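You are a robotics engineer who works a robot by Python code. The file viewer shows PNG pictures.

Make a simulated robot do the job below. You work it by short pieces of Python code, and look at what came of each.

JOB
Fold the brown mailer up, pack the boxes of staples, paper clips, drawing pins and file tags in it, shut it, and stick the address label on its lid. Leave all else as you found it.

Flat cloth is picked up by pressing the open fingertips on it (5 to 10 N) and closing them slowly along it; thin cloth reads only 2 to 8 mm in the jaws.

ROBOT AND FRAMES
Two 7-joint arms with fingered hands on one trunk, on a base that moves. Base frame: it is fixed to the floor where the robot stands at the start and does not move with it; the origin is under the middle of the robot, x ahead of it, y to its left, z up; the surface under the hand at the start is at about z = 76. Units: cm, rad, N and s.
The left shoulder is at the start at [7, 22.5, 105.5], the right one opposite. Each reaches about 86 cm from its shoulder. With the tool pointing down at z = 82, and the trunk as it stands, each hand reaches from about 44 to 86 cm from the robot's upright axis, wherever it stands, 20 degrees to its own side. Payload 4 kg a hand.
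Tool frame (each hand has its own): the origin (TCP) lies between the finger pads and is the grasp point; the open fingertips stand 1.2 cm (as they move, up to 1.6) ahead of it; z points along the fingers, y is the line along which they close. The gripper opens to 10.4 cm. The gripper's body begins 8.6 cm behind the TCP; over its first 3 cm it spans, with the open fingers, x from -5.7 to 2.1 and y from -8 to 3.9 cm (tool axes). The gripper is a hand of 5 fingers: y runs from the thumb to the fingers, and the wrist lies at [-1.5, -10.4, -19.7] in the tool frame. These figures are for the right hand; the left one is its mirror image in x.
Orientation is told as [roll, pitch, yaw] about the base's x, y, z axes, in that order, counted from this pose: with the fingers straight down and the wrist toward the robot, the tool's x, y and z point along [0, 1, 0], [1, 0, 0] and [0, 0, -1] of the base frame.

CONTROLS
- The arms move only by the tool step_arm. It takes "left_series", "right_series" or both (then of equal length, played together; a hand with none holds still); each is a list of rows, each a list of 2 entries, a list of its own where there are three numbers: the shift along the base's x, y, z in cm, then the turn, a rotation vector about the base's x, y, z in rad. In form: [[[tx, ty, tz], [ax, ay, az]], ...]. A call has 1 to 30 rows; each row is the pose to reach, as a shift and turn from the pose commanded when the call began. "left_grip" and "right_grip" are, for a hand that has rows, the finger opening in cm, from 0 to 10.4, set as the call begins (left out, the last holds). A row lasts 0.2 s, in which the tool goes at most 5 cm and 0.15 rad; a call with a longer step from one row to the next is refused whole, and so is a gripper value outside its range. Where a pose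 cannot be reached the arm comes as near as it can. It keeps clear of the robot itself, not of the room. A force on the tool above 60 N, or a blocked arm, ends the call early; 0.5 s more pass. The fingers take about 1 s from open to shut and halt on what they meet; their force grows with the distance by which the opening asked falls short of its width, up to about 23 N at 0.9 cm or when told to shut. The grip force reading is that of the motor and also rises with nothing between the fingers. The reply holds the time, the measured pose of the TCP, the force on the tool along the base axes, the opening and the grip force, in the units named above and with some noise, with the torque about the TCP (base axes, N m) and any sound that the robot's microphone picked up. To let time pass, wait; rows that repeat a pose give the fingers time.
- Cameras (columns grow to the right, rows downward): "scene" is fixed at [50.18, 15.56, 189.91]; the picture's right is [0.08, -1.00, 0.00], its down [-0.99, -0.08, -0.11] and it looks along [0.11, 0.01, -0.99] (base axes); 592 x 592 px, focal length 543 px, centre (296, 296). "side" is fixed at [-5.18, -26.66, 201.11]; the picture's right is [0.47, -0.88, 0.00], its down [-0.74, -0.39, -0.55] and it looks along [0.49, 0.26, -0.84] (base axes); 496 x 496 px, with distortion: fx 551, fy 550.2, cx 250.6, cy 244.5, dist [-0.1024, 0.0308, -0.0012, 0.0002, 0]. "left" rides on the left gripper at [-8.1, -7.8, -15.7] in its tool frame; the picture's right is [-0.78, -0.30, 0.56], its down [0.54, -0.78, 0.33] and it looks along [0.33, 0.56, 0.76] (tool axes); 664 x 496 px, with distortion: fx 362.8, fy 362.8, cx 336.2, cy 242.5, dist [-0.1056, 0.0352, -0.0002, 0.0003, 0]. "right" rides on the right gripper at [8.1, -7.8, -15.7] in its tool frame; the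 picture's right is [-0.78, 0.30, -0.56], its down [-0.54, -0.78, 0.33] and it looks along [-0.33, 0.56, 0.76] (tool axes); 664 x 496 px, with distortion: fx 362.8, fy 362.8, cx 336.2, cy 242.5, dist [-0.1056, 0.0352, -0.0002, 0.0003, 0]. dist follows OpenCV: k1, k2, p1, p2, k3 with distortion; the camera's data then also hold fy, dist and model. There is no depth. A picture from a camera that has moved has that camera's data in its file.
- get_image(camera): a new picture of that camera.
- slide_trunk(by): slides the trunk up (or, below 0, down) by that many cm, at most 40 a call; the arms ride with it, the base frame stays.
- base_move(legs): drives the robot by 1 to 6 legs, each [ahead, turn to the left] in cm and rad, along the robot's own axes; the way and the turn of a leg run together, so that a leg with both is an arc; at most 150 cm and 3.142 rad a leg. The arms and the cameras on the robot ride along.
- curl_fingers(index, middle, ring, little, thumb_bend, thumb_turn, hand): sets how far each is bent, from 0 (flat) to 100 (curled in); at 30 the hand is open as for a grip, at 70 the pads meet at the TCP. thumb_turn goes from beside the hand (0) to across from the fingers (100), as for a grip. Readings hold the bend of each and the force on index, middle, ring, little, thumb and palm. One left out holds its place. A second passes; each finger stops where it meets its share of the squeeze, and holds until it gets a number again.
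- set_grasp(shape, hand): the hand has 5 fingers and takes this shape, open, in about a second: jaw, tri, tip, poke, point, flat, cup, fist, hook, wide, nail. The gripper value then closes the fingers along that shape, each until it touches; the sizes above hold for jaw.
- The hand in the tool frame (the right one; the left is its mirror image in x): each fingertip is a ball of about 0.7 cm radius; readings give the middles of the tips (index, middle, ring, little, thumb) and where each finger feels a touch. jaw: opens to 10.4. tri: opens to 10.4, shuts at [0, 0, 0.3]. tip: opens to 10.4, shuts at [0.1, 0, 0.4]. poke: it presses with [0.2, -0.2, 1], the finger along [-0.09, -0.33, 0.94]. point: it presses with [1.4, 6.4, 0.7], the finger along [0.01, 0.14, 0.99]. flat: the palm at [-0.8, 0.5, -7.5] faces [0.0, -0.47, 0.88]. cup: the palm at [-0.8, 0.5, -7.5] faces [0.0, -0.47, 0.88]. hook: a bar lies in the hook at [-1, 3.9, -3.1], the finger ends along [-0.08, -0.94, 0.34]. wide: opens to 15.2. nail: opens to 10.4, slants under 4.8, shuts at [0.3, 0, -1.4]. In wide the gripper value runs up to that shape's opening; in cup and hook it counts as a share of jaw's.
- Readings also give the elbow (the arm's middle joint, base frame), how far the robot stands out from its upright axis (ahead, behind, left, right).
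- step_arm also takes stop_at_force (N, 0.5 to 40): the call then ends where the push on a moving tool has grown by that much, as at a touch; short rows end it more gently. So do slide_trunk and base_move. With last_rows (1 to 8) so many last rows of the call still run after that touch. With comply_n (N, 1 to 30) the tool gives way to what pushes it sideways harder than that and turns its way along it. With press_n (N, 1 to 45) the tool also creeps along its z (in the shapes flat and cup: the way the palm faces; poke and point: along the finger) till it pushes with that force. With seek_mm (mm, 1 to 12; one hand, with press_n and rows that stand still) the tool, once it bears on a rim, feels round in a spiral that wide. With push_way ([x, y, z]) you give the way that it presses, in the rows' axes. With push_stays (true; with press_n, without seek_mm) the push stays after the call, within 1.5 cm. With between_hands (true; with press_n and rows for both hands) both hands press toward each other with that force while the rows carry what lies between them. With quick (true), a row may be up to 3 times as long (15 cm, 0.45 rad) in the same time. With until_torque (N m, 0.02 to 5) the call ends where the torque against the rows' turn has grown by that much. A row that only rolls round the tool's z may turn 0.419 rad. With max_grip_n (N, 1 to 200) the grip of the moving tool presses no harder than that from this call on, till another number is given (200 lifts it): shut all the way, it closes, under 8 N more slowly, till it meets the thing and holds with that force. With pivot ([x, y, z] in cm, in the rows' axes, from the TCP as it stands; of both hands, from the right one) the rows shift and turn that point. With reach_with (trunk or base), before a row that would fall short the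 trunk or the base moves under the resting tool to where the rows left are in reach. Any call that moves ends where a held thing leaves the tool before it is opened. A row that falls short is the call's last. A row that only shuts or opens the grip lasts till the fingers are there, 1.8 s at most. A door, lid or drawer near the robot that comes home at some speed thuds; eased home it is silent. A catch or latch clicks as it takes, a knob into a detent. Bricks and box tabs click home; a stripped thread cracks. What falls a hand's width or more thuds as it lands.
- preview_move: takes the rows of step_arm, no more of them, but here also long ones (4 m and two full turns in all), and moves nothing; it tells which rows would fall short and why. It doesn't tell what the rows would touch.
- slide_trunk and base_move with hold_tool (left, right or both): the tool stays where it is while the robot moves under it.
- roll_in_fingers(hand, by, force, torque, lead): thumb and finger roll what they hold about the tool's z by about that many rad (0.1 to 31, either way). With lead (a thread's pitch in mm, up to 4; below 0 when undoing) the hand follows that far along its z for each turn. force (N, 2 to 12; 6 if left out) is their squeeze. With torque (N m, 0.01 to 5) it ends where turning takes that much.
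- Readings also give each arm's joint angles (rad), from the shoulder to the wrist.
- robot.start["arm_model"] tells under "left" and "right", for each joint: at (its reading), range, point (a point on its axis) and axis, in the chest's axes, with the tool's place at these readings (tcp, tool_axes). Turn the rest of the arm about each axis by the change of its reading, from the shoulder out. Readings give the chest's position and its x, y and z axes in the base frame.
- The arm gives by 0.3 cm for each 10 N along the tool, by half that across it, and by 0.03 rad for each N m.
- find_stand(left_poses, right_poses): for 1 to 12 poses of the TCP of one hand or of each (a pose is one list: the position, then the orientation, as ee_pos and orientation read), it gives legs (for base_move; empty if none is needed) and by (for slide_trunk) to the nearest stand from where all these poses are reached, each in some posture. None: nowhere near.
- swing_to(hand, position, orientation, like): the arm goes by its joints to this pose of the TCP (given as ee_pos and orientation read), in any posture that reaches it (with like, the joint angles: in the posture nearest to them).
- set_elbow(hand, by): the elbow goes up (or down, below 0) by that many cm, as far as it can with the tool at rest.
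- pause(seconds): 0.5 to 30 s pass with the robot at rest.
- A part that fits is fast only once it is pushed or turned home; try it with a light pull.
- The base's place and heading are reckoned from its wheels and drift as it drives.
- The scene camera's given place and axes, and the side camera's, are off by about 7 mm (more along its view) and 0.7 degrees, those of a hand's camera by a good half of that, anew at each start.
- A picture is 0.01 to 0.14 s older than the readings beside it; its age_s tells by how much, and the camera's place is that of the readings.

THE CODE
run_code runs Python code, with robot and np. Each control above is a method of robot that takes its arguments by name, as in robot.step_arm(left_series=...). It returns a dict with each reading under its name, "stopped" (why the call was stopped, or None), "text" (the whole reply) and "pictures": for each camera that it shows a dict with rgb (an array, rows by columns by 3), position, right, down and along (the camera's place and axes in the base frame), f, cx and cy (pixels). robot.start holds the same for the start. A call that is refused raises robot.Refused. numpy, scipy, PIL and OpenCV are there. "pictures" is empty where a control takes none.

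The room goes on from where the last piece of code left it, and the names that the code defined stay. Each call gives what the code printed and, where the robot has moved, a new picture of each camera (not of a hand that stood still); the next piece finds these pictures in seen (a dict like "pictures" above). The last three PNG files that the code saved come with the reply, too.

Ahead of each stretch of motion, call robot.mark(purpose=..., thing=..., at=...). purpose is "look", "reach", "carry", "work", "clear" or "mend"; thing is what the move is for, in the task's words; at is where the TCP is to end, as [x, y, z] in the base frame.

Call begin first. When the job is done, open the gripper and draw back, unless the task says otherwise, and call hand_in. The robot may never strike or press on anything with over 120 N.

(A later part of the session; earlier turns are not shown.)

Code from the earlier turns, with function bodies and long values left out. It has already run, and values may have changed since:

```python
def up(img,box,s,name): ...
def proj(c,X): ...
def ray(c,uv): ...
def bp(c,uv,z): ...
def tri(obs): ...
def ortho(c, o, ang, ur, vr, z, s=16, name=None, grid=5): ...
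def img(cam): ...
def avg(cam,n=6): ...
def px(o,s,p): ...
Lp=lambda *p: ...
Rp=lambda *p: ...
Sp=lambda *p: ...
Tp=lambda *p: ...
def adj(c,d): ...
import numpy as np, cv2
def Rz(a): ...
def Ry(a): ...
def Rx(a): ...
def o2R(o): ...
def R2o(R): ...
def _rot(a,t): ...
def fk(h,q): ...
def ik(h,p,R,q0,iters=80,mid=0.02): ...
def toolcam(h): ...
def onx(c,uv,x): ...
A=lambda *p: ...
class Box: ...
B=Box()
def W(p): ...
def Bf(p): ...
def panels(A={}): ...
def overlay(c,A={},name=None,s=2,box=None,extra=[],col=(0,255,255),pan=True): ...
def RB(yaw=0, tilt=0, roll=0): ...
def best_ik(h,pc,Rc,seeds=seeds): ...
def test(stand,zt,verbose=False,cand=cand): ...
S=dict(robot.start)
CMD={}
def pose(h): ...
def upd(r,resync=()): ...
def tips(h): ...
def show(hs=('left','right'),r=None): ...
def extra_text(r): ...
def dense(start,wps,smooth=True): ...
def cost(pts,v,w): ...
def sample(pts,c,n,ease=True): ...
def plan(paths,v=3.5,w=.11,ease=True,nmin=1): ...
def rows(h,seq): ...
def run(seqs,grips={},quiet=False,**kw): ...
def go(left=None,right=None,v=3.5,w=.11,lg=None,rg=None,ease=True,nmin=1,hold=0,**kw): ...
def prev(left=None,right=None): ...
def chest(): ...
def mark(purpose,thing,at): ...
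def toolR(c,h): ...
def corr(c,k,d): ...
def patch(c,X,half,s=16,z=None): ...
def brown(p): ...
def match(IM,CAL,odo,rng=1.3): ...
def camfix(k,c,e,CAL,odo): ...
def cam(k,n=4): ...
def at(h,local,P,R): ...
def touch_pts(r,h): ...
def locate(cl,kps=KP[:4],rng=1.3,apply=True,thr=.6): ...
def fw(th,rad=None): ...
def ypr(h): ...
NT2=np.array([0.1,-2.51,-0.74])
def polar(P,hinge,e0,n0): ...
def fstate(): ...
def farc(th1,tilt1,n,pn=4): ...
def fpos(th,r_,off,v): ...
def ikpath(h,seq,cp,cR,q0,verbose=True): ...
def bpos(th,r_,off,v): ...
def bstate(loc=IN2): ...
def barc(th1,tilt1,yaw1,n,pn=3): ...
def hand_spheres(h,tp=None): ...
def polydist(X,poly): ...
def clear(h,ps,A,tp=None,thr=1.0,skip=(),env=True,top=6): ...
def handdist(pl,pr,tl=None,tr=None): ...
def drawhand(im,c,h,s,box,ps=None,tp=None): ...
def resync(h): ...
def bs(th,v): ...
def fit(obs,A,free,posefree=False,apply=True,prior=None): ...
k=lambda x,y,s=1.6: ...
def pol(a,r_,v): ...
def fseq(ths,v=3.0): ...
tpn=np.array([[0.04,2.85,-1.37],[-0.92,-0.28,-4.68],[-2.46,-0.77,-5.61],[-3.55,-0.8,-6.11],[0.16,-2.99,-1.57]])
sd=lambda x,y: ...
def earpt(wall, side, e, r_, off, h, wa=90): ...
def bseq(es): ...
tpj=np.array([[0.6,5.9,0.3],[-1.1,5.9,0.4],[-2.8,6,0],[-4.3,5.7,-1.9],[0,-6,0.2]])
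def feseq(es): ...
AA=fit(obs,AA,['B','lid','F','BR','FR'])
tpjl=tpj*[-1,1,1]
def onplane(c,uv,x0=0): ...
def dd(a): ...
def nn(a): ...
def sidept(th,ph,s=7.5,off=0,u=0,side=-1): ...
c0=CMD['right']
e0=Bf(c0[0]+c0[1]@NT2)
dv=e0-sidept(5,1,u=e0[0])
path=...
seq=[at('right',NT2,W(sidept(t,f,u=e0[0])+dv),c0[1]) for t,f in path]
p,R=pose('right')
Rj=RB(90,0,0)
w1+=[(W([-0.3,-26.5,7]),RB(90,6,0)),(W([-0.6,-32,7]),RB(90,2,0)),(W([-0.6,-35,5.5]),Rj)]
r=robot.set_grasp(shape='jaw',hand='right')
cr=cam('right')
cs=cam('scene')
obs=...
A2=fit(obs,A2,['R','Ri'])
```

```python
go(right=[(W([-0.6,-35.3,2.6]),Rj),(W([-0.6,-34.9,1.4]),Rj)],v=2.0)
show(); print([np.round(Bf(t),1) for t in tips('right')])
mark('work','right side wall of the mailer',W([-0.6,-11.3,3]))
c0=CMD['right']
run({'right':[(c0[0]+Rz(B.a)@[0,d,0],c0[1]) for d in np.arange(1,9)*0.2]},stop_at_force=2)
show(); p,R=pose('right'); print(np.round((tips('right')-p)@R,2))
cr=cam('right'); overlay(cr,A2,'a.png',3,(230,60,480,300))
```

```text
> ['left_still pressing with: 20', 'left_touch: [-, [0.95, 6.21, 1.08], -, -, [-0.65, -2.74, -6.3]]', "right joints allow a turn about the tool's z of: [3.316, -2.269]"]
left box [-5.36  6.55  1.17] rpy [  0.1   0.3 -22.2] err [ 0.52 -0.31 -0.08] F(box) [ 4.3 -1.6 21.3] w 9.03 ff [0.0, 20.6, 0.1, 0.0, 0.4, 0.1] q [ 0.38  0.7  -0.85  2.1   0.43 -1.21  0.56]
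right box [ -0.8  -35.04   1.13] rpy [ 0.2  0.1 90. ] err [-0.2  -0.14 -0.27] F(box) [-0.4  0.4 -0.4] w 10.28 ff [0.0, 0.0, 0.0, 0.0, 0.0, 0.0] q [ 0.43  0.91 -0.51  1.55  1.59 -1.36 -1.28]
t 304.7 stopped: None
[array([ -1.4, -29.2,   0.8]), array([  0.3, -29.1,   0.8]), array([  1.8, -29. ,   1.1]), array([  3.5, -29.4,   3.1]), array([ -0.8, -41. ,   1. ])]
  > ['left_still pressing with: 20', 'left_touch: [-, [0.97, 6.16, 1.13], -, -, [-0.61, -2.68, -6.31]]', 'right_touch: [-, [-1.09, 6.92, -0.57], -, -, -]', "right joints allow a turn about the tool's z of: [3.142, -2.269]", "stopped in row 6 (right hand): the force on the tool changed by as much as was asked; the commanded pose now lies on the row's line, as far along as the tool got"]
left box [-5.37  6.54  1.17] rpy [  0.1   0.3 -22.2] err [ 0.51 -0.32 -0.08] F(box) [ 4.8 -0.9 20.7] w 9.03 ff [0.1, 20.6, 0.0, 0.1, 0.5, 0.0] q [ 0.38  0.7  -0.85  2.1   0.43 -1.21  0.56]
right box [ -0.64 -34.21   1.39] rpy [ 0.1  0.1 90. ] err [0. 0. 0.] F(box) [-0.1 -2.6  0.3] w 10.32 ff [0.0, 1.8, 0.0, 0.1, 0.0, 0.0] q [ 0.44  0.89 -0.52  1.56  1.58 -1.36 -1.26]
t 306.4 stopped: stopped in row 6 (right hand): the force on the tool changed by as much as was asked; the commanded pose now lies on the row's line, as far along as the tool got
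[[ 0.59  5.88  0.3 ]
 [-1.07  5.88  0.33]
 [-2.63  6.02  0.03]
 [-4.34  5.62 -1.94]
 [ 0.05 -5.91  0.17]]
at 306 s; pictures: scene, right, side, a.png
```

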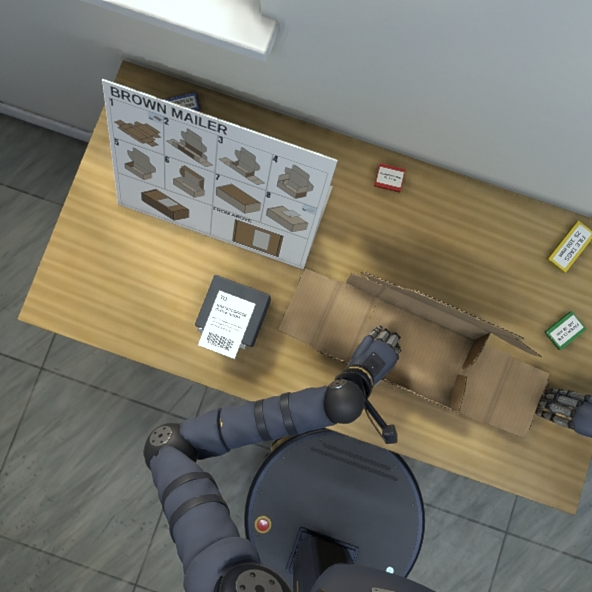

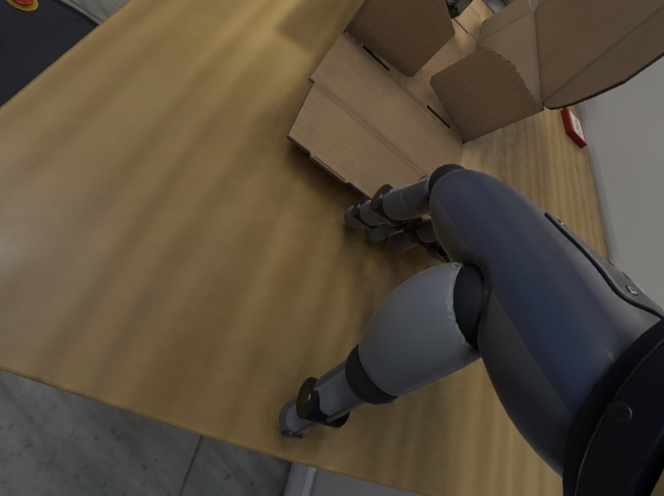

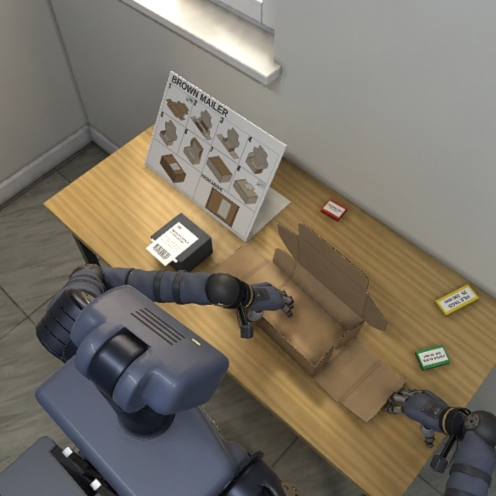

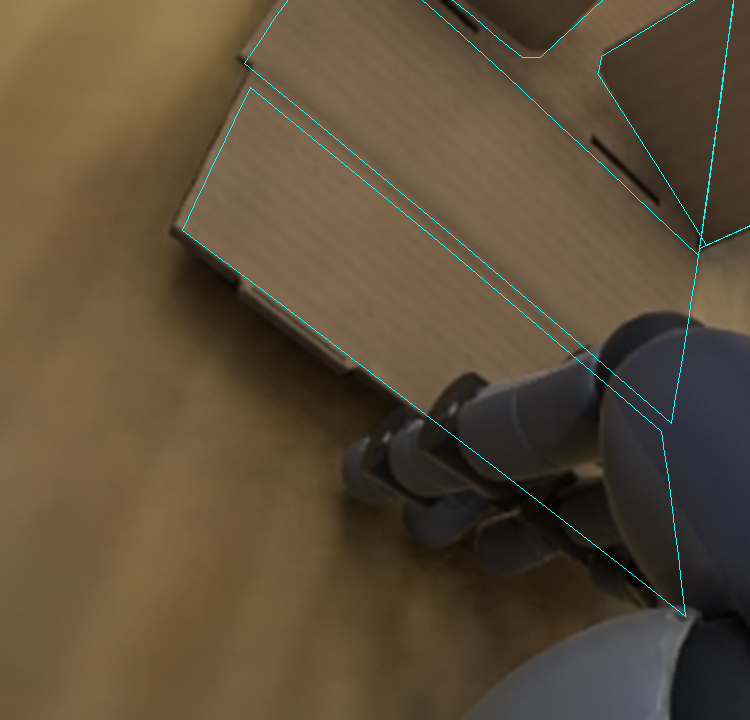

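```python
CP=np.array([-1.09,6.92,-0.57]); MT=np.array([-1.08,5.9,0.38])
c0=CMD['right']; e0=Bf(c0[0]+c0[1]@CP); dv=e0-sidept(0,16,u=e0[0]); print(e0,dv)
def spose(t,f,tilt=0,s=6.4,tp_=MT,off=.85):
    a=t+f; Rr=RB(90,tilt,0)
    pa=at('right',CP,W(sidept(t,f,u=e0[0])+dv),Rr)[0]; pb=at('right',tp_,W(sidept(t,f,s,off,u=e0[0])),Rr)[0]
    w=np.clip((a-85)/35,0,1); return (pa*(1-w)+pb*w,Rr)
path=[(0,18),(0,21),(.5,25),(1.5,30),(3,36),(4.5,43),(6,51),(7,60),(8,69),(9,78),(11,86),(15,92),(21,95),(28,96),(35,96),(42,96),(49,96),(56,96),(62,96),(68,96),(73,95.5),(77,95),(80,95)]
seq=[spose(t,f,np.interp(t,[20,80],[0,11]),np.interp(t+f,[110,175],[6.6,6.2])) for t,f in path]
print(np.round([Bf(p) for p,R in seq],1).tolist())
for i in [11,14,17,20,22]:
    A3=dict(AA); A3['R'],A3['Ri']=path[i]; clear('right',[seq[i]],A3,tp=tpj,thr=1.2)
print(handdist(pose('left'),seq[-1],tpjl,tpj))
r=prev(None,seq[::4]+seq[-1:]); assert 'every row' in r['text']
run({'right':seq})
show()
cr=cam('right'); cs=cam('scene'); cl=cam('left'); A2=dict(AA); A2['R']=80; A2['Ri']=95
overlay(cr,A2,'a.png',1.6); overlay(cl,A2,'b.png',1.6); overlay(cs,A2,'c.png',5,(400,280,592,460))
```

```text
[  0.45206092 -27.2862657    1.95198943] [ 0.          0.01638467 -0.11271191]
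[[-0.6, -34.1, 1.6], [-0.6, -34.0, 2.0], [-0.6, -33.8, 2.7], [-0.6, -33.4, 3.5], [-0.6, -32.8, 4.6], [-0.6, -32.0, 5.7], [-0.6, -30.9, 6.7], [-0.6, -29.7, 7.5], [-0.6, -28.4, 8.1], [-0.6, -27.1, 8.4], [-0.6, -25.6, 8.8], [-0.6, -24.2, 9.3], [-0.6, -22.9, 9.9], [-0.6, -21.6, 10.3], [-0.6, -20.4, 10.5], [-0.6, -19.1, 10.6], [-0.6, -17.8, 10.6], [-0.6, -16.5, 10.4], [-0.6, -15.4, 10.1], [-0.6, -14.4, 9.7], [-0.6, -13.5, 9.3], [-0.6, -12.9, 9.0], [-0.6, -12.4, 8.7]]
right [(-0.1, 'indextip', 'Ri', '@0'), (-0.1, 'middletip', 'Ri', '@0'), (-0.1, 'ringtip', 'Ri', '@0'), (0.7, 'middle', 'Ri', '@0'), (0.8, 'index', 'Ri', '@0'), (1.0, 'ring', 'Ri', '@0'), (1.1, 'littletip', 'Ri', '@0')]
right [(0.0, 'indextip', 'Ri', '@0'), (-0.0, 'middletip', 'Ri', '@0'), (0.2, 'ringtip', 'Ri', '@0'), (1.1, 'little', 'fR', '@0')]
right [(-0.1, 'middletip', 'Ri', '@0'), (0.0, 'indextip', 'Ri', '@0'), (0.3, 'ringtip', 'Ri', '@0')]
right [(-0.1, 'middletip', 'Ri', '@0'), (0.0, 'indextip', 'Ri', '@0'), (0.3, 'ringtip', 'Ri', '@0')]
right [(-0.1, 'middletip', 'Ri', '@0'), (0.0, 'indextip', 'Ri', '@0'), (0.3, 'ringtip', 'Ri', '@0')]
(9.1, 'index', 'indextip')
preview: every row is in reach
right fingertips at the last pose, as now bent (base frame): [[49.4, -15.9, 85.8], [51.1, -16.3, 85.7], [52.6, -16.8, 86.1], [53.9, -18.1, 87.9], [46.3, -27.0, 83.7]]
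  > ['left_still pressing with: 20', 'left_touch: [-, [1.02, 6.22, 1.15], -, -, [-0.54, -2.69, -6.31]]', "right joints allow a turn about the tool's z of: [2.269, -2.618]"]
left box [-5.37  6.56  1.17] rpy [  0.1   0.3 -22.2] err [ 0.51 -0.3  -0.08] F(box) [ 4.2 -1.3 21.3] w 9.04 ff [0.0, 21.0, 0.0, 0.1, 0.4, 0.0] q [ 0.38  0.7  -0.85  2.1   0.43 -1.21  0.56]
right box [ -0.6  -12.26   8.71] rpy [  0.1 -11.   90. ] err [0.03 0.12 0.04] F(box) [ 0.9 -0.2 -0.6] w 10.3 ff [0.0, 0.0, 0.1, 0.0, 0.0, 0.1] q [ 0.61  0.56 -0.65  1.74  1.42 -1.3  -0.82]
t 313.6 stopped: None
at 315 s; pictures: scene, right, side, a.png, b.png, c.png
```

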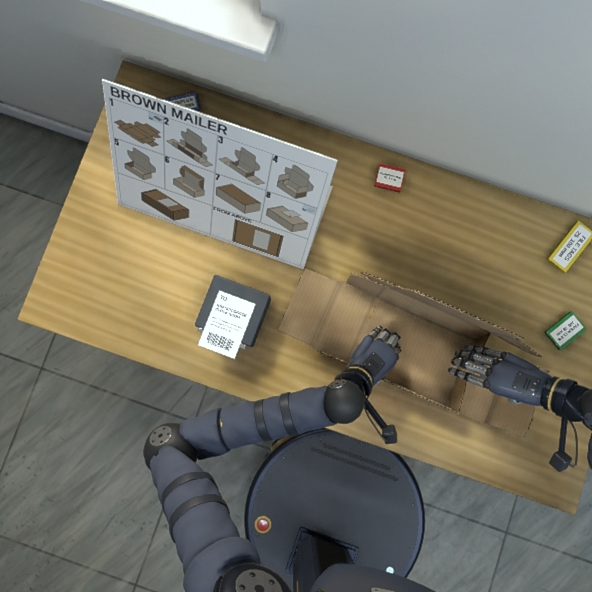

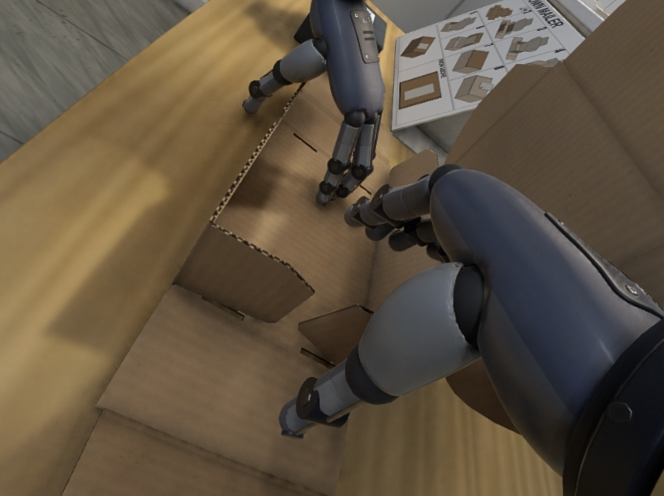

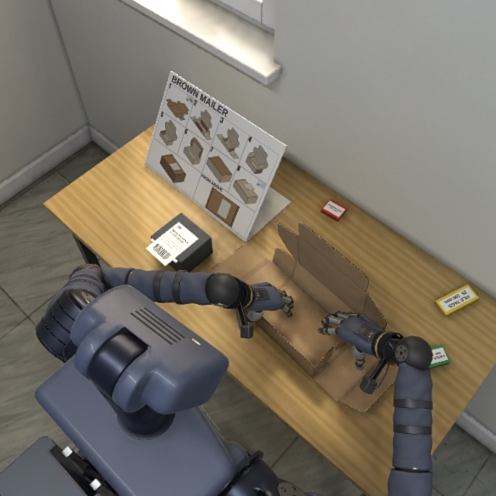

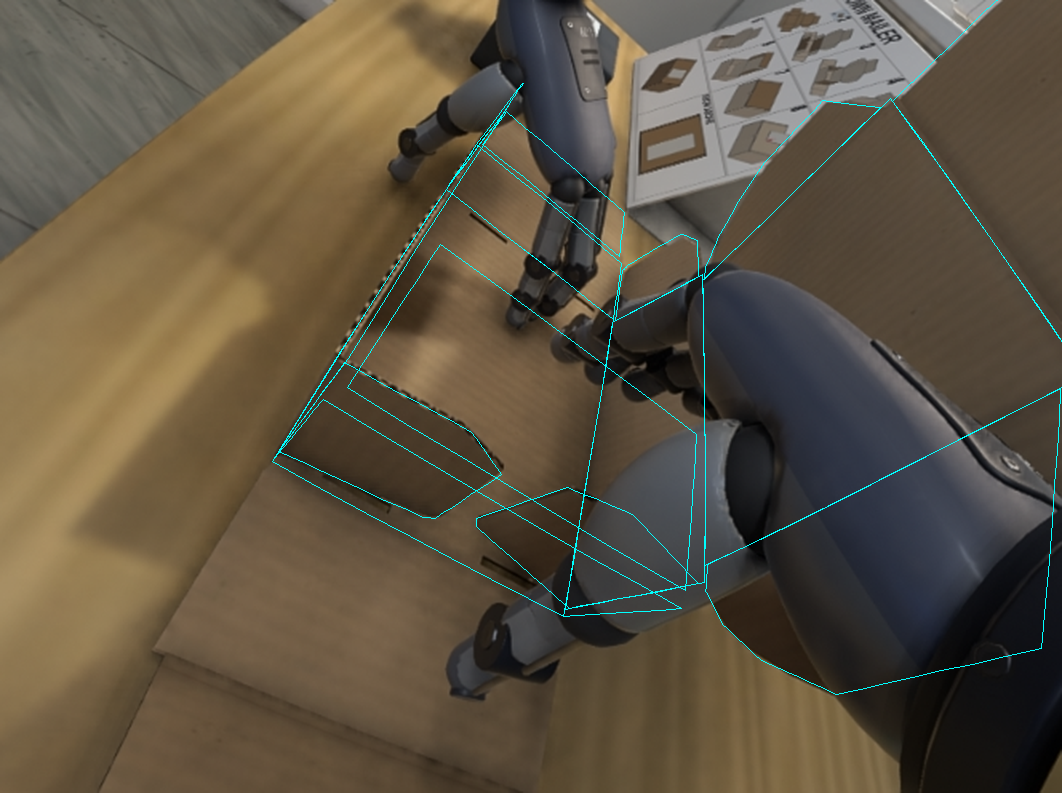

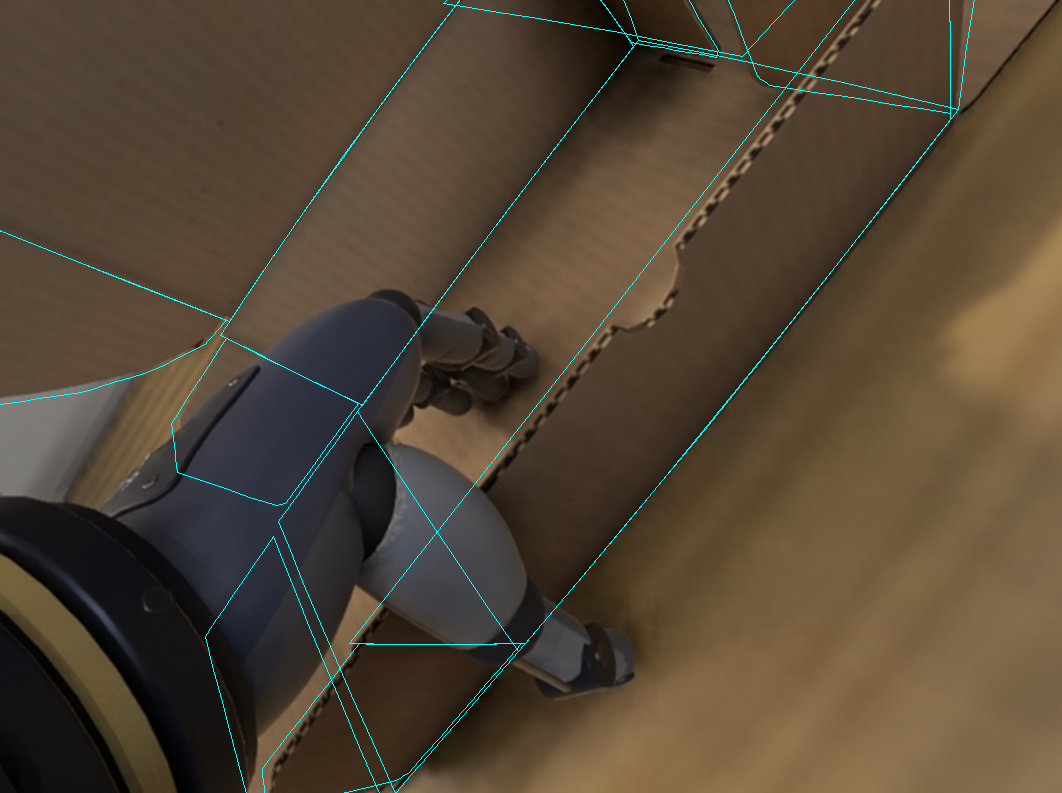

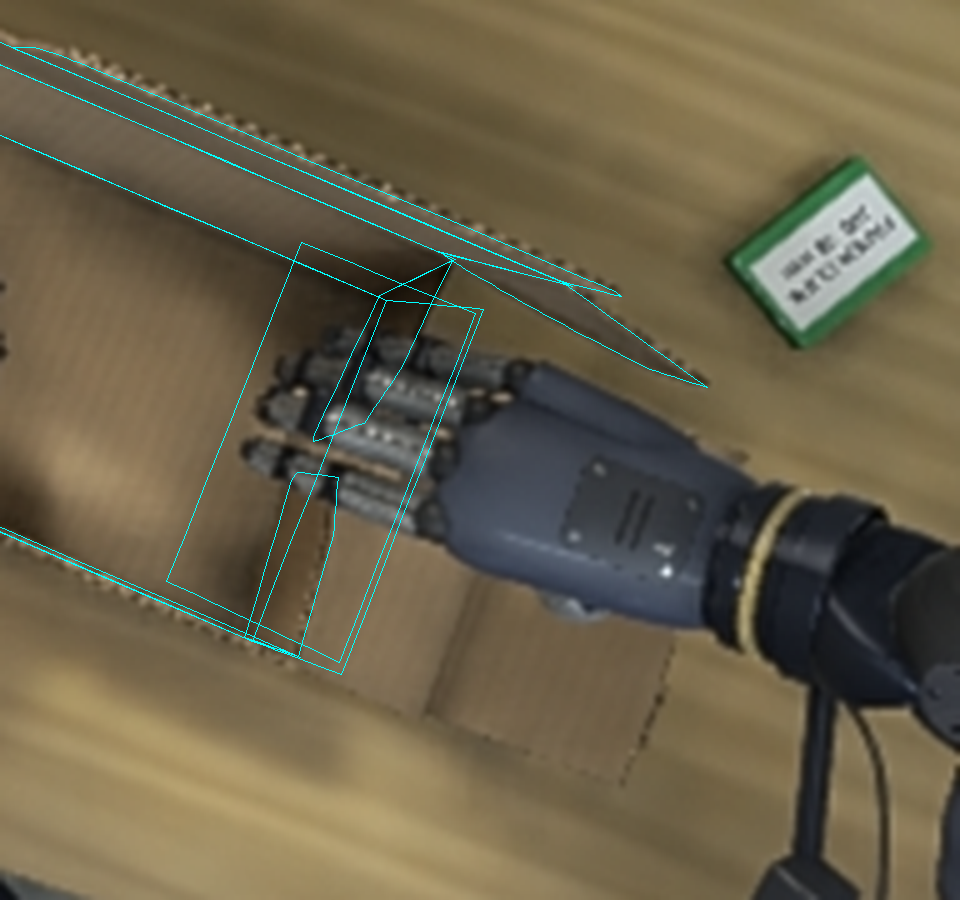

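```python
cd=cam('side')
obs=[(cr,k(153,651),'R',3),(cr,k(165,657),'Ri',0),(cr,k(103,792),'Ri',(0,3)),(cs,(400+620/5,280+787/5),'Ri',3),(cs,(400+425/5,280+715/5),'R',3),(cs,(400+671/5,280+655/5),'Ri',(2,3))]
A2=dict(AA); A2['R']=2; A2['Ri']=30
A2=fit(obs,A2,['R','Ri']); print(np.round(panels(A2)['Ri'],2))
overlay(cd,A2,'a.png',6,(290,300,430,440)); overlay(cs,A2,'b.png',5,(440,310,592,460))
```

```text
{'R': 0.6, 'Ri': 43.0} pose  res(mm) [ 1.9 -0.8 -1.3  4.6  0.3  1.  -2.3 -0.1  0.3 -0.3]
[[ -7.3  -20.05   0.34]
 [  7.3  -20.05   0.34]
 [  7.1  -25.48   5.52]
 [ -7.1  -25.48   5.52]]
at 317 s; pictures: a.png, b.png
```

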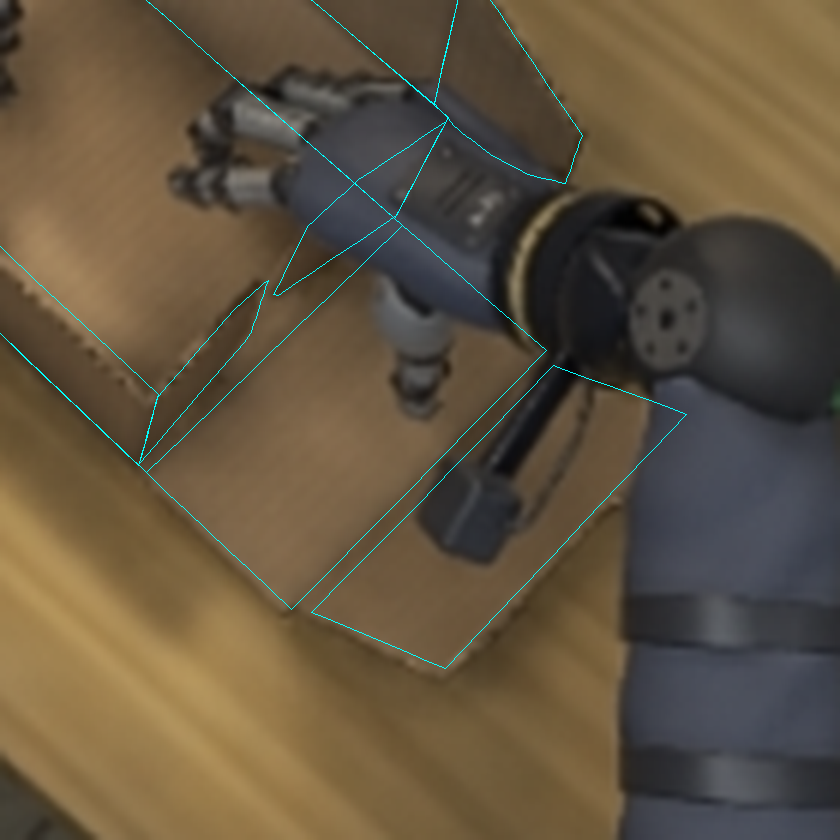

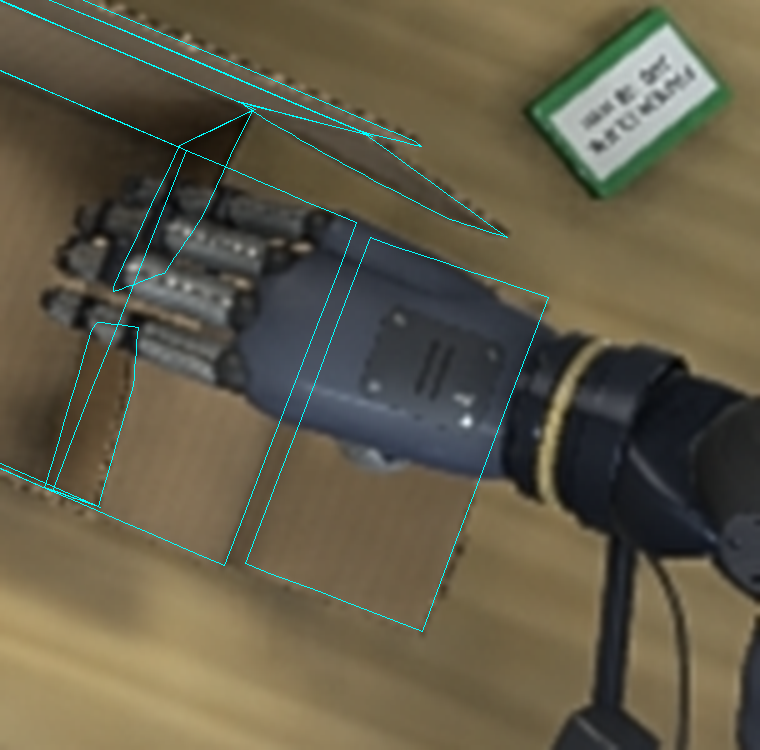

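```python
AA['R']=0.5; AA['Ri']=43
mark('mend','right side wall of the mailer',W([-0.6,-24,4]))
r=robot.curl_fingers(thumb_bend=56,hand='right'); upd(r); show()
print(S['right_bend'],S['right_fingertips'])
tpy=np.array(S['right_fingertips'],float); TT=tpy[4].copy()
def ypose(t,f,s,tilt,off=.8,u=0.4): return at('right',TT,W(sidept(t,f,s,off,u=u)),RB(90,tilt,0))
def tpose(v,z,tilt,u=0.4): return at('right',TT,W([u,v,z]),RB(90,tilt,0))
w1=[tpose(-20,9,18),tpose(-27,8,30),tpose(-28.3,4.5,36),tpose(-27,2.6,38)]
A2=dict(AA); clear('right',dense(CMD['right'],w1),A2,tp=tpy,thr=1.0)
path=[(0,66,3.0,38),(0,72,3.0,38),(1,78,3.0,38),(4,84,2.95,38),(9,88,2.9,38),(16,90,2.85,37),(24,91,2.8,35),(33,92,2.75,33),(43,93,2.65,30),(53,93,2.55,27),(63,94,2.45,24),(72,94,2.35,21),(80,94,2.3,18),(85,94,2.25,16)]
for t,f,s,ti in path:
    A3=dict(AA); A3['R'],A3['Ri']=t,f; print(t,f,np.round(sidept(t,f,s,.8),1),end=' '); clear('right',[ypose(t,f,s,ti)],A3,tp=tpy,thr=1.0)
print(handdist(pose('left'),ypose(*path[-1]),tpjl,tpy))
r=prev(None,w1+[ypose(*q) for q in path[::3]])
```

```text
left box [-5.39  6.57  1.17] rpy [  0.1   0.3 -22.2] err [ 0.49 -0.3  -0.08] F(box) [ 4.2 -1.  20.8] w 9.3 ff [0.0, 20.7, 0.0, 0.1, 0.7, 0.1] q [ 0.38  0.7  -0.85  2.1   0.43 -1.21  0.56]
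right box [ -0.59 -12.28   8.74] rpy [  0. -11.  90.] err [0.04 0.1  0.07] F(box) [0.5 1.1 0.4] w 6.94 ff [0.0, 0.1, 0.1, 0.1, 0.0, 0.1] q [ 0.61  0.56 -0.65  1.74  1.42 -1.3  -0.82]
t 318.8 stopped: None
[31.0, 30.0, 30.0, 31.0, 56.0, 97.0] [[0.59, 5.88, 0.3], [-1.07, 5.88, 0.33], [-2.63, 6.02, 0.03], [-4.34, 5.62, -1.94], [0.53, -2.76, 0.27]]
right [(-0.6, 'little', 'fR', '@54'), (-0.4, 'palm', 'fR', '@50'), (0.5, 'littletip', 'fR', '@94')]
0 66 [  0.  -21.9   2.7] right [(-0.1, 'thumbtip', 'Ri', '@0')]
0 72 [  0.  -21.7   2.9] right [(-0.1, 'thumbtip', 'Ri', '@0')]
1 78 [  0.  -21.3   3.3] right [(-0.1, 'thumbtip', 'Ri', '@0')]
4 84 [  0.  -20.8   3.9] right [(-0.1, 'thumbtip', 'Ri', '@0'), (0.9, 'little', 'fR', '@0')]
9 88 [  0.  -20.2   4.6] right [(-0.1, 'thumbtip', 'Ri', '@0'), (0.5, 'little', 'fR', '@0')]
16 90 [  0.  -19.4   5.6] right [(-0.1, 'thumbtip', 'Ri', '@0'), (0.2, 'little', 'fR', '@0')]
24 91 [  0.  -18.5   6.6] right [(-0.1, 'little', 'fR', '@0'), (-0.1, 'thumbtip', 'Ri', '@0'), (1.0, 'palm', 'fR', '@0')]
33 92 [  0.  -17.4   7.5] right [(-0.4, 'little', 'fR', '@0'), (-0.2, 'palm', 'fR', '@0'), (-0.2, 'thumbtip', 'Ri', '@0')]
43 93 [  0.  -16.    8.3] right [(-0.3, 'little', 'fR', '@0'), (-0.3, 'palm', 'fR', '@0'), (-0.2, 'thumbtip', 'Ri', '@0')]
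53 93 [  0.  -14.6   8.8] right [(-0.2, 'palm', 'fR', '@0'), (-0.2, 'thumbtip', 'Ri', '@0'), (0.0, 'little', 'fR', '@0')]
63 94 [  0.  -13.    9.1] right [(-0.2, 'thumbtip', 'Ri', '@0'), (0.0, 'palm', 'fR', '@0'), (0.4, 'little', 'fR', '@0'), (0.7, 'little', 'lid', '@0')]
72 94 [  0.  -11.7   9.2] right [(-0.2, 'thumbtip', 'Ri', '@0'), (0.2, 'palm', 'fR', '@0'), (0.6, 'little', 'lid', '@0'), (0.6, 'palm', 'lid', '@0'), (0.8, 'little', 'fR', '@0')]
80 94 [  0.  -10.4   9.1] right [(-0.2, 'thumbtip', 'Ri', '@0'), (0.4, 'palm', 'fR', '@0'), (0.6, 'little', 'lid', '@0'), (0.7, 'palm', 'lid', '@0')]
85 94 [ 0.  -9.7  8.9] right [(-0.2, 'thumbtip', 'Ri', '@0'), (0.6, 'little', 'lid', '@0'), (0.6, 'palm', 'fR', '@0'), (0.7, 'palm', 'lid', '@0')]
(5.0, 'index', 'indextip')
preview: every row is in reach
right fingertips at the last pose, as now bent (base frame): [[52.3, -12.3, 88.0], [54.0, -12.7, 87.9], [55.5, -13.3, 88.4], [56.7, -14.7, 90.0], [49.8, -20.0, 85.4]]
at 321 s; pictures: scene, right, side
```

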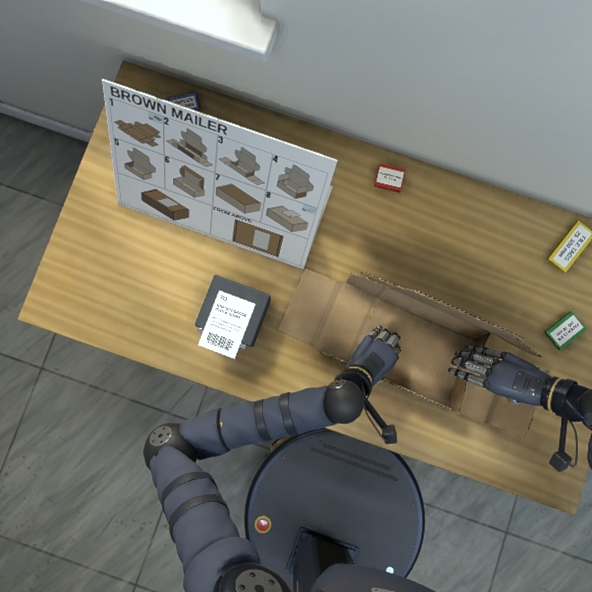

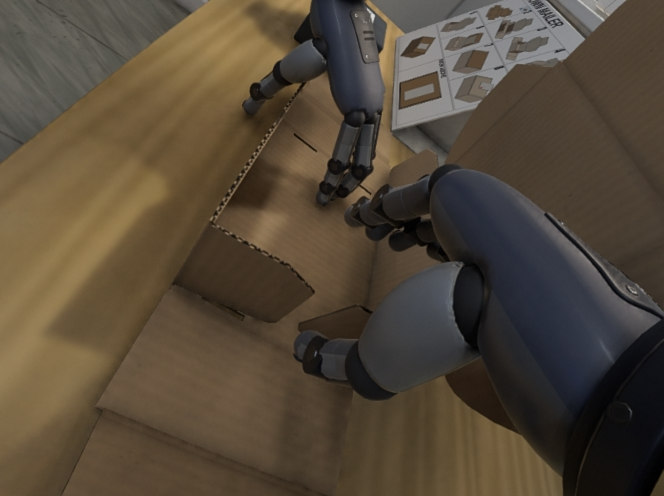

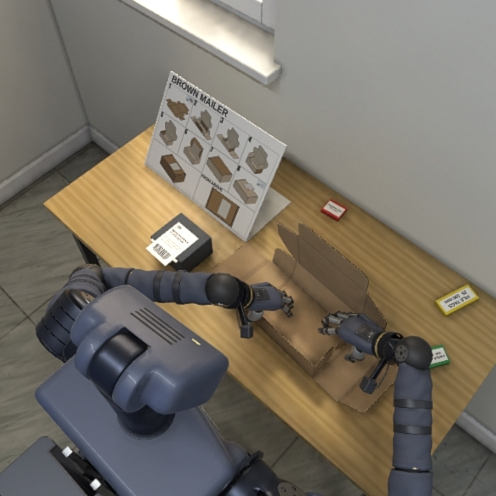

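```python
UU=-1.5
def ypose(t,f,s,tilt,off=.85,u=UU): return at('right',TT,W(sidept(t,f,s,off,u=u)),RB(90,tilt,0))
def tpose(v,z,tilt,u=UU): return at('right',TT,W([u,v,z]),RB(90,tilt,0))
w1=[tpose(-20,9,18),tpose(-27,8,30),tpose(-28.3,4.5,36),tpose(-27,2.6,38)]
clear('right',dense(CMD['right'],w1),AA,tp=tpy,thr=1.0)
go(right=w1,v=3)
mark('work','right side wall of the mailer',W([-0.6,-11.3,3]))
pre=[tpose(v,2.6,38) for v in [-26.4,-25.6,-24.7,-23.8,-23,-22.4]]
path1=[(0,66,3.0,38),(0,72,3.0,38),(1,78,3.0,38),(3,83,2.95,38),(6,86,2.9,38),(9,88,2.9,38),(12.5,89,2.87,37.5),(16,90,2.85,37),(20,90.5,2.83,36),(24,91,2.8,35),(28.5,91.5,2.78,34),(33,92,2.75,33),(36,92,2.72,32)]
run({'right':pre+[ypose(*q) for q in path1]},max_grip_n=7)
show(); print(S['right_fingertips'])
cr=cam('right'); cs=cam('scene'); A2=dict(AA); A2['R']=36; A2['Ri']=92
overlay(cr,A2,'a.png',1.6)
```

```text
right []
  > ['left_still pressing with: 20', 'left_touch: [-, [1.01, 6.19, 1.12], -, -, [-0.62, -2.69, -6.32]]', "right joints allow a turn about the tool's z of: [1.047, -1.745]"]
  > ['left_still pressing with: 20', 'left_touch: [-, [1.02, 6.21, 1.07], -, -, [-0.56, -2.2, -6.37]]', 'right_touch: [-, -, -, -, [0.04, -2.19, 1.01]]', "right joints allow a turn about the tool's z of: [2.443, -2.269]"]
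left box [-5.41  6.57  1.17] rpy [  0.1   0.6 -22.2] err [ 0.47 -0.29 -0.08] F(box) [ 3.7 -1.5 20.4] w 9.84 ff [0.0, 19.7, 0.0, 0.0, 0.4, 0.1] q [ 0.38  0.7  -0.85  2.1   0.43 -1.21  0.56]
right box [ -0.91 -14.67   9.68] rpy [ -0.1 -32.3  89.8] err [0.06 0.16 0.2 ] F(box) [-0.6 -2.3  0.5] w 6.51 ff [0.0, 0.0, 0.0, 0.0, 1.9, 0.0] q [ 0.4   0.6  -0.42  1.67  1.78 -1.22 -1.18]
t 329.0 stopped: None
[[0.59, 5.88, 0.3], [-1.07, 5.88, 0.33], [-2.63, 6.02, 0.03], [-4.34, 5.62, -1.94], [0.39, -2.23, 0.32]]
at 329 s; pictures: scene, right, left, side, a.png
```

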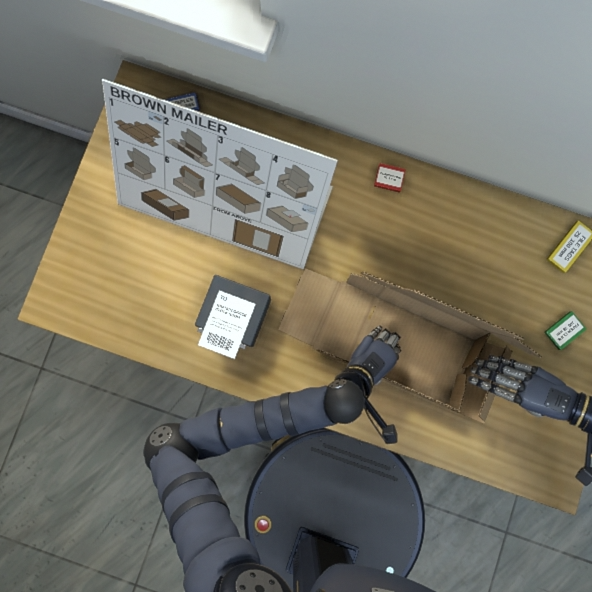

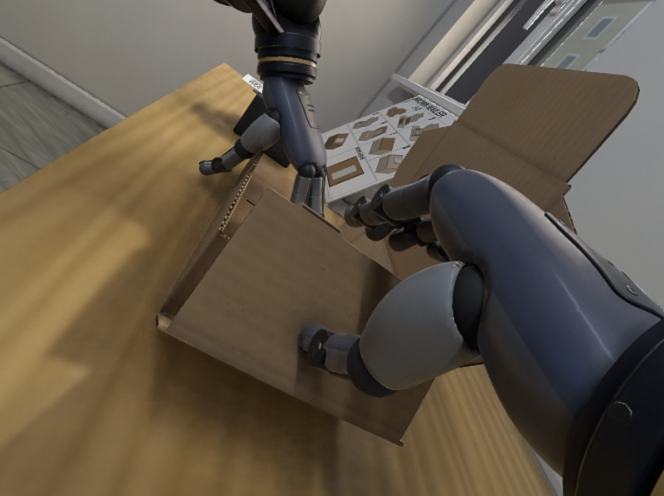

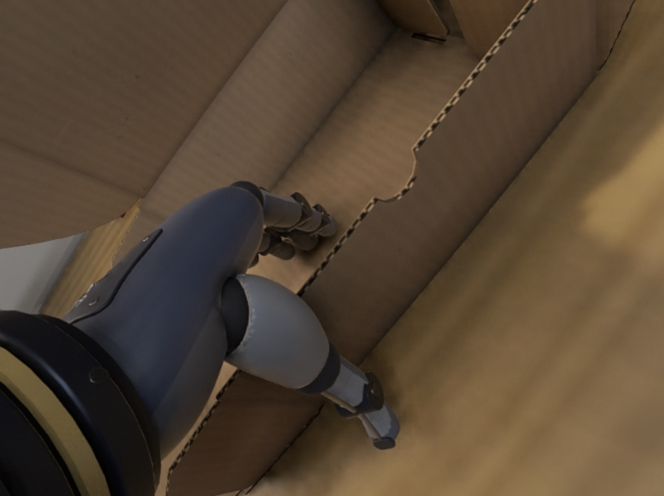

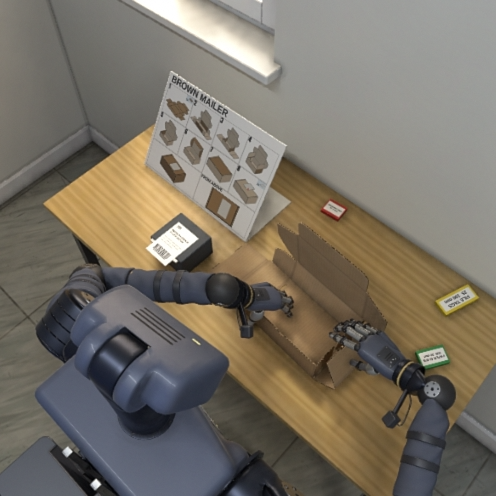

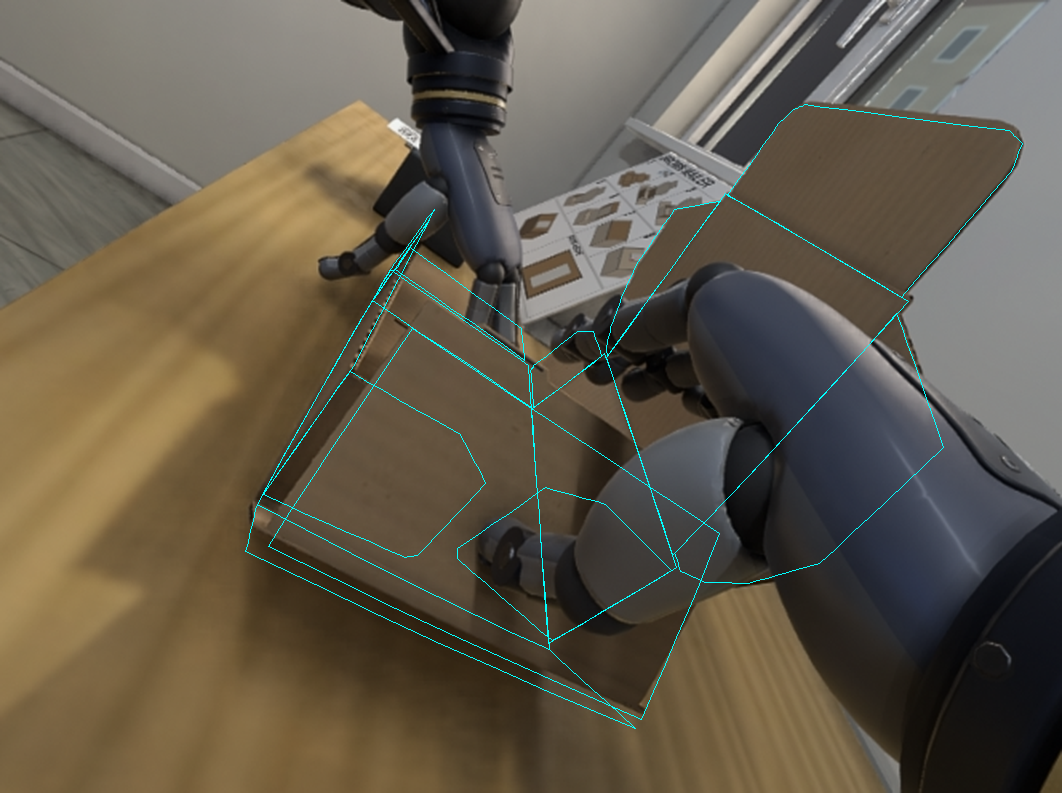

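```python
obs=[(cr,k(251,524),'R',3),(cr,k(427,296),'Ri',3),(cr,k(644,713),'R',2),(cr,k(600,416),'Ri',(2,3)),(cr,k(400,605),'R',(2,3))]
A2=fit(obs,A2,['R','Ri']); overlay(cr,A2,'a.png',1.6)
p,R=pose('right'); TT=np.array(S['right_fingertips'],float)[4]; tb=Bf(p+R@TT); print(tb)
def ts(tb,t,f):
    q=tb[1:]-sidept(t,f,0)[1:]; return q@dd(t+f), q@nn(t+f)
print(ts(tb,A2['R'],A2['Ri']))
```

```text
{'R': 41.2, 'Ri': 77.4} pose  res(mm) [ 2.3  1.5  1.6  2.9 -0.1 -0.7  1.7 -1.6]
[ -1.30193433 -16.37754966   8.21713775]
(np.float64(2.8398706397941393), np.float64(0.1353060555577535))
at 329 s; pictures: a.png
```

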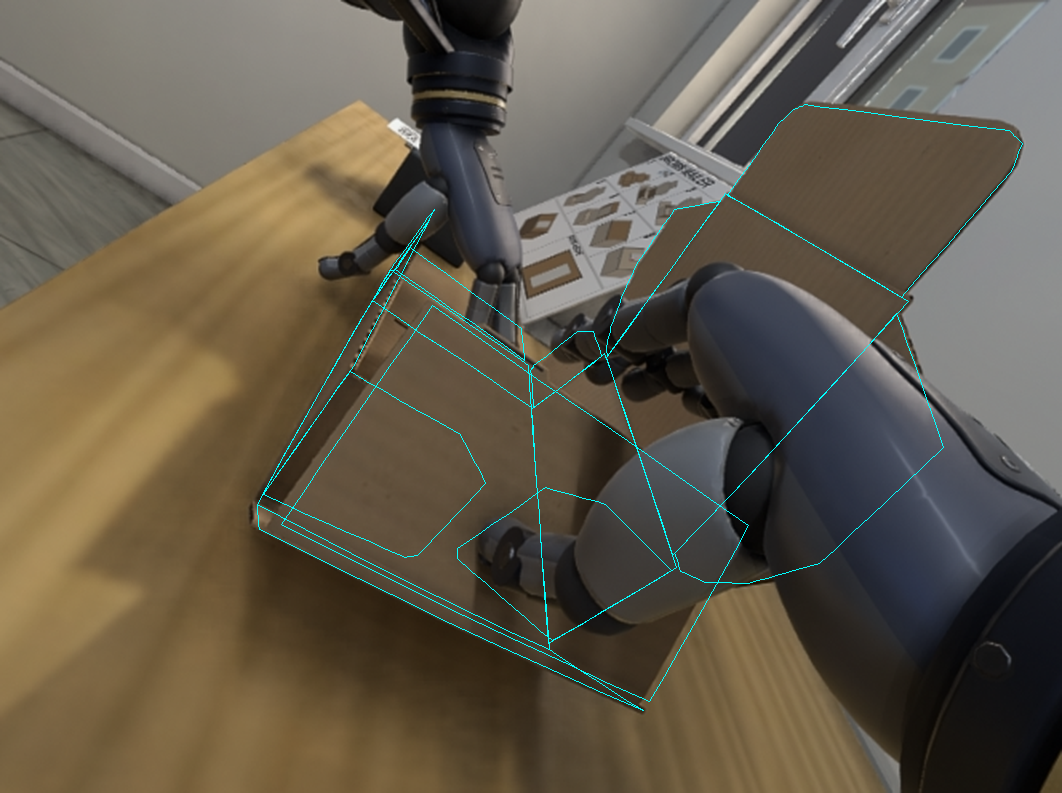

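```python
path2=[(44,90,2.55,31.5),(48,90,2.5,30),(53,90.5,2.48,28),(58,91,2.45,26),(63,91,2.4,24),(68,91.5,2.35,22),(73,92,2.3,20),(77,92,2.25,18.5),(81,92,2.22,17),(84,92,2.2,16)]
run({'right':[ypose(*q,u=-1.35) for q in path2]})
show(); print(S['right_fingertips'])
cr=cam('right'); cs=cam('scene'); cl=cam('left'); A2=dict(AA); A2['R']=84; A2['Ri']=92
overlay(cr,A2,'a.png',1.6); overlay(cl,A2,'b.png',3,(350,0,664,200)); overlay(cs,A2,'c.png',5,(400,280,592,460))
```

```text
> ['left_still pressing with: 20', 'left_touch: [-, [0.99, 6.23, 1.21], -, -, -]', 'right_touch: [-, -, -, -, [0.78, -3.35, 1.18]]', "right joints allow a turn about the tool's z of: [2.094, -2.618]"]
left box [-5.37  6.48  1.29] rpy [ -0.    0.3 -22.3] err [ 0.51 -0.39  0.04] F(box) [ 3.6 -0.8 21.4] w 9.93 ff [0.1, 21.4, 0.0, 0.1, 0.2, 0.0] q [ 0.38  0.7  -0.85  2.1   0.43 -1.21  0.56]
right box [-1.08 -7.62 10.21] rpy [  0.1 -16.   90.1] err [-0.12  0.24  0.19] F(box) [ 1.9 -1.6  2.2] w 7.27 ff [0.0, 0.0, 0.0, 0.0, 2.7, 0.1] q [ 0.62  0.49 -0.67  1.74  1.42 -1.24 -0.78]
t 331.5 stopped: None
[[0.59, 5.88, 0.3], [-1.07, 5.88, 0.33], [-2.63, 6.02, 0.03], [-4.34, 5.62, -1.94], [0.31, -2.99, 0.3]]
at 332 s; pictures: scene, right, left, side, a.png, b.png, c.png
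```

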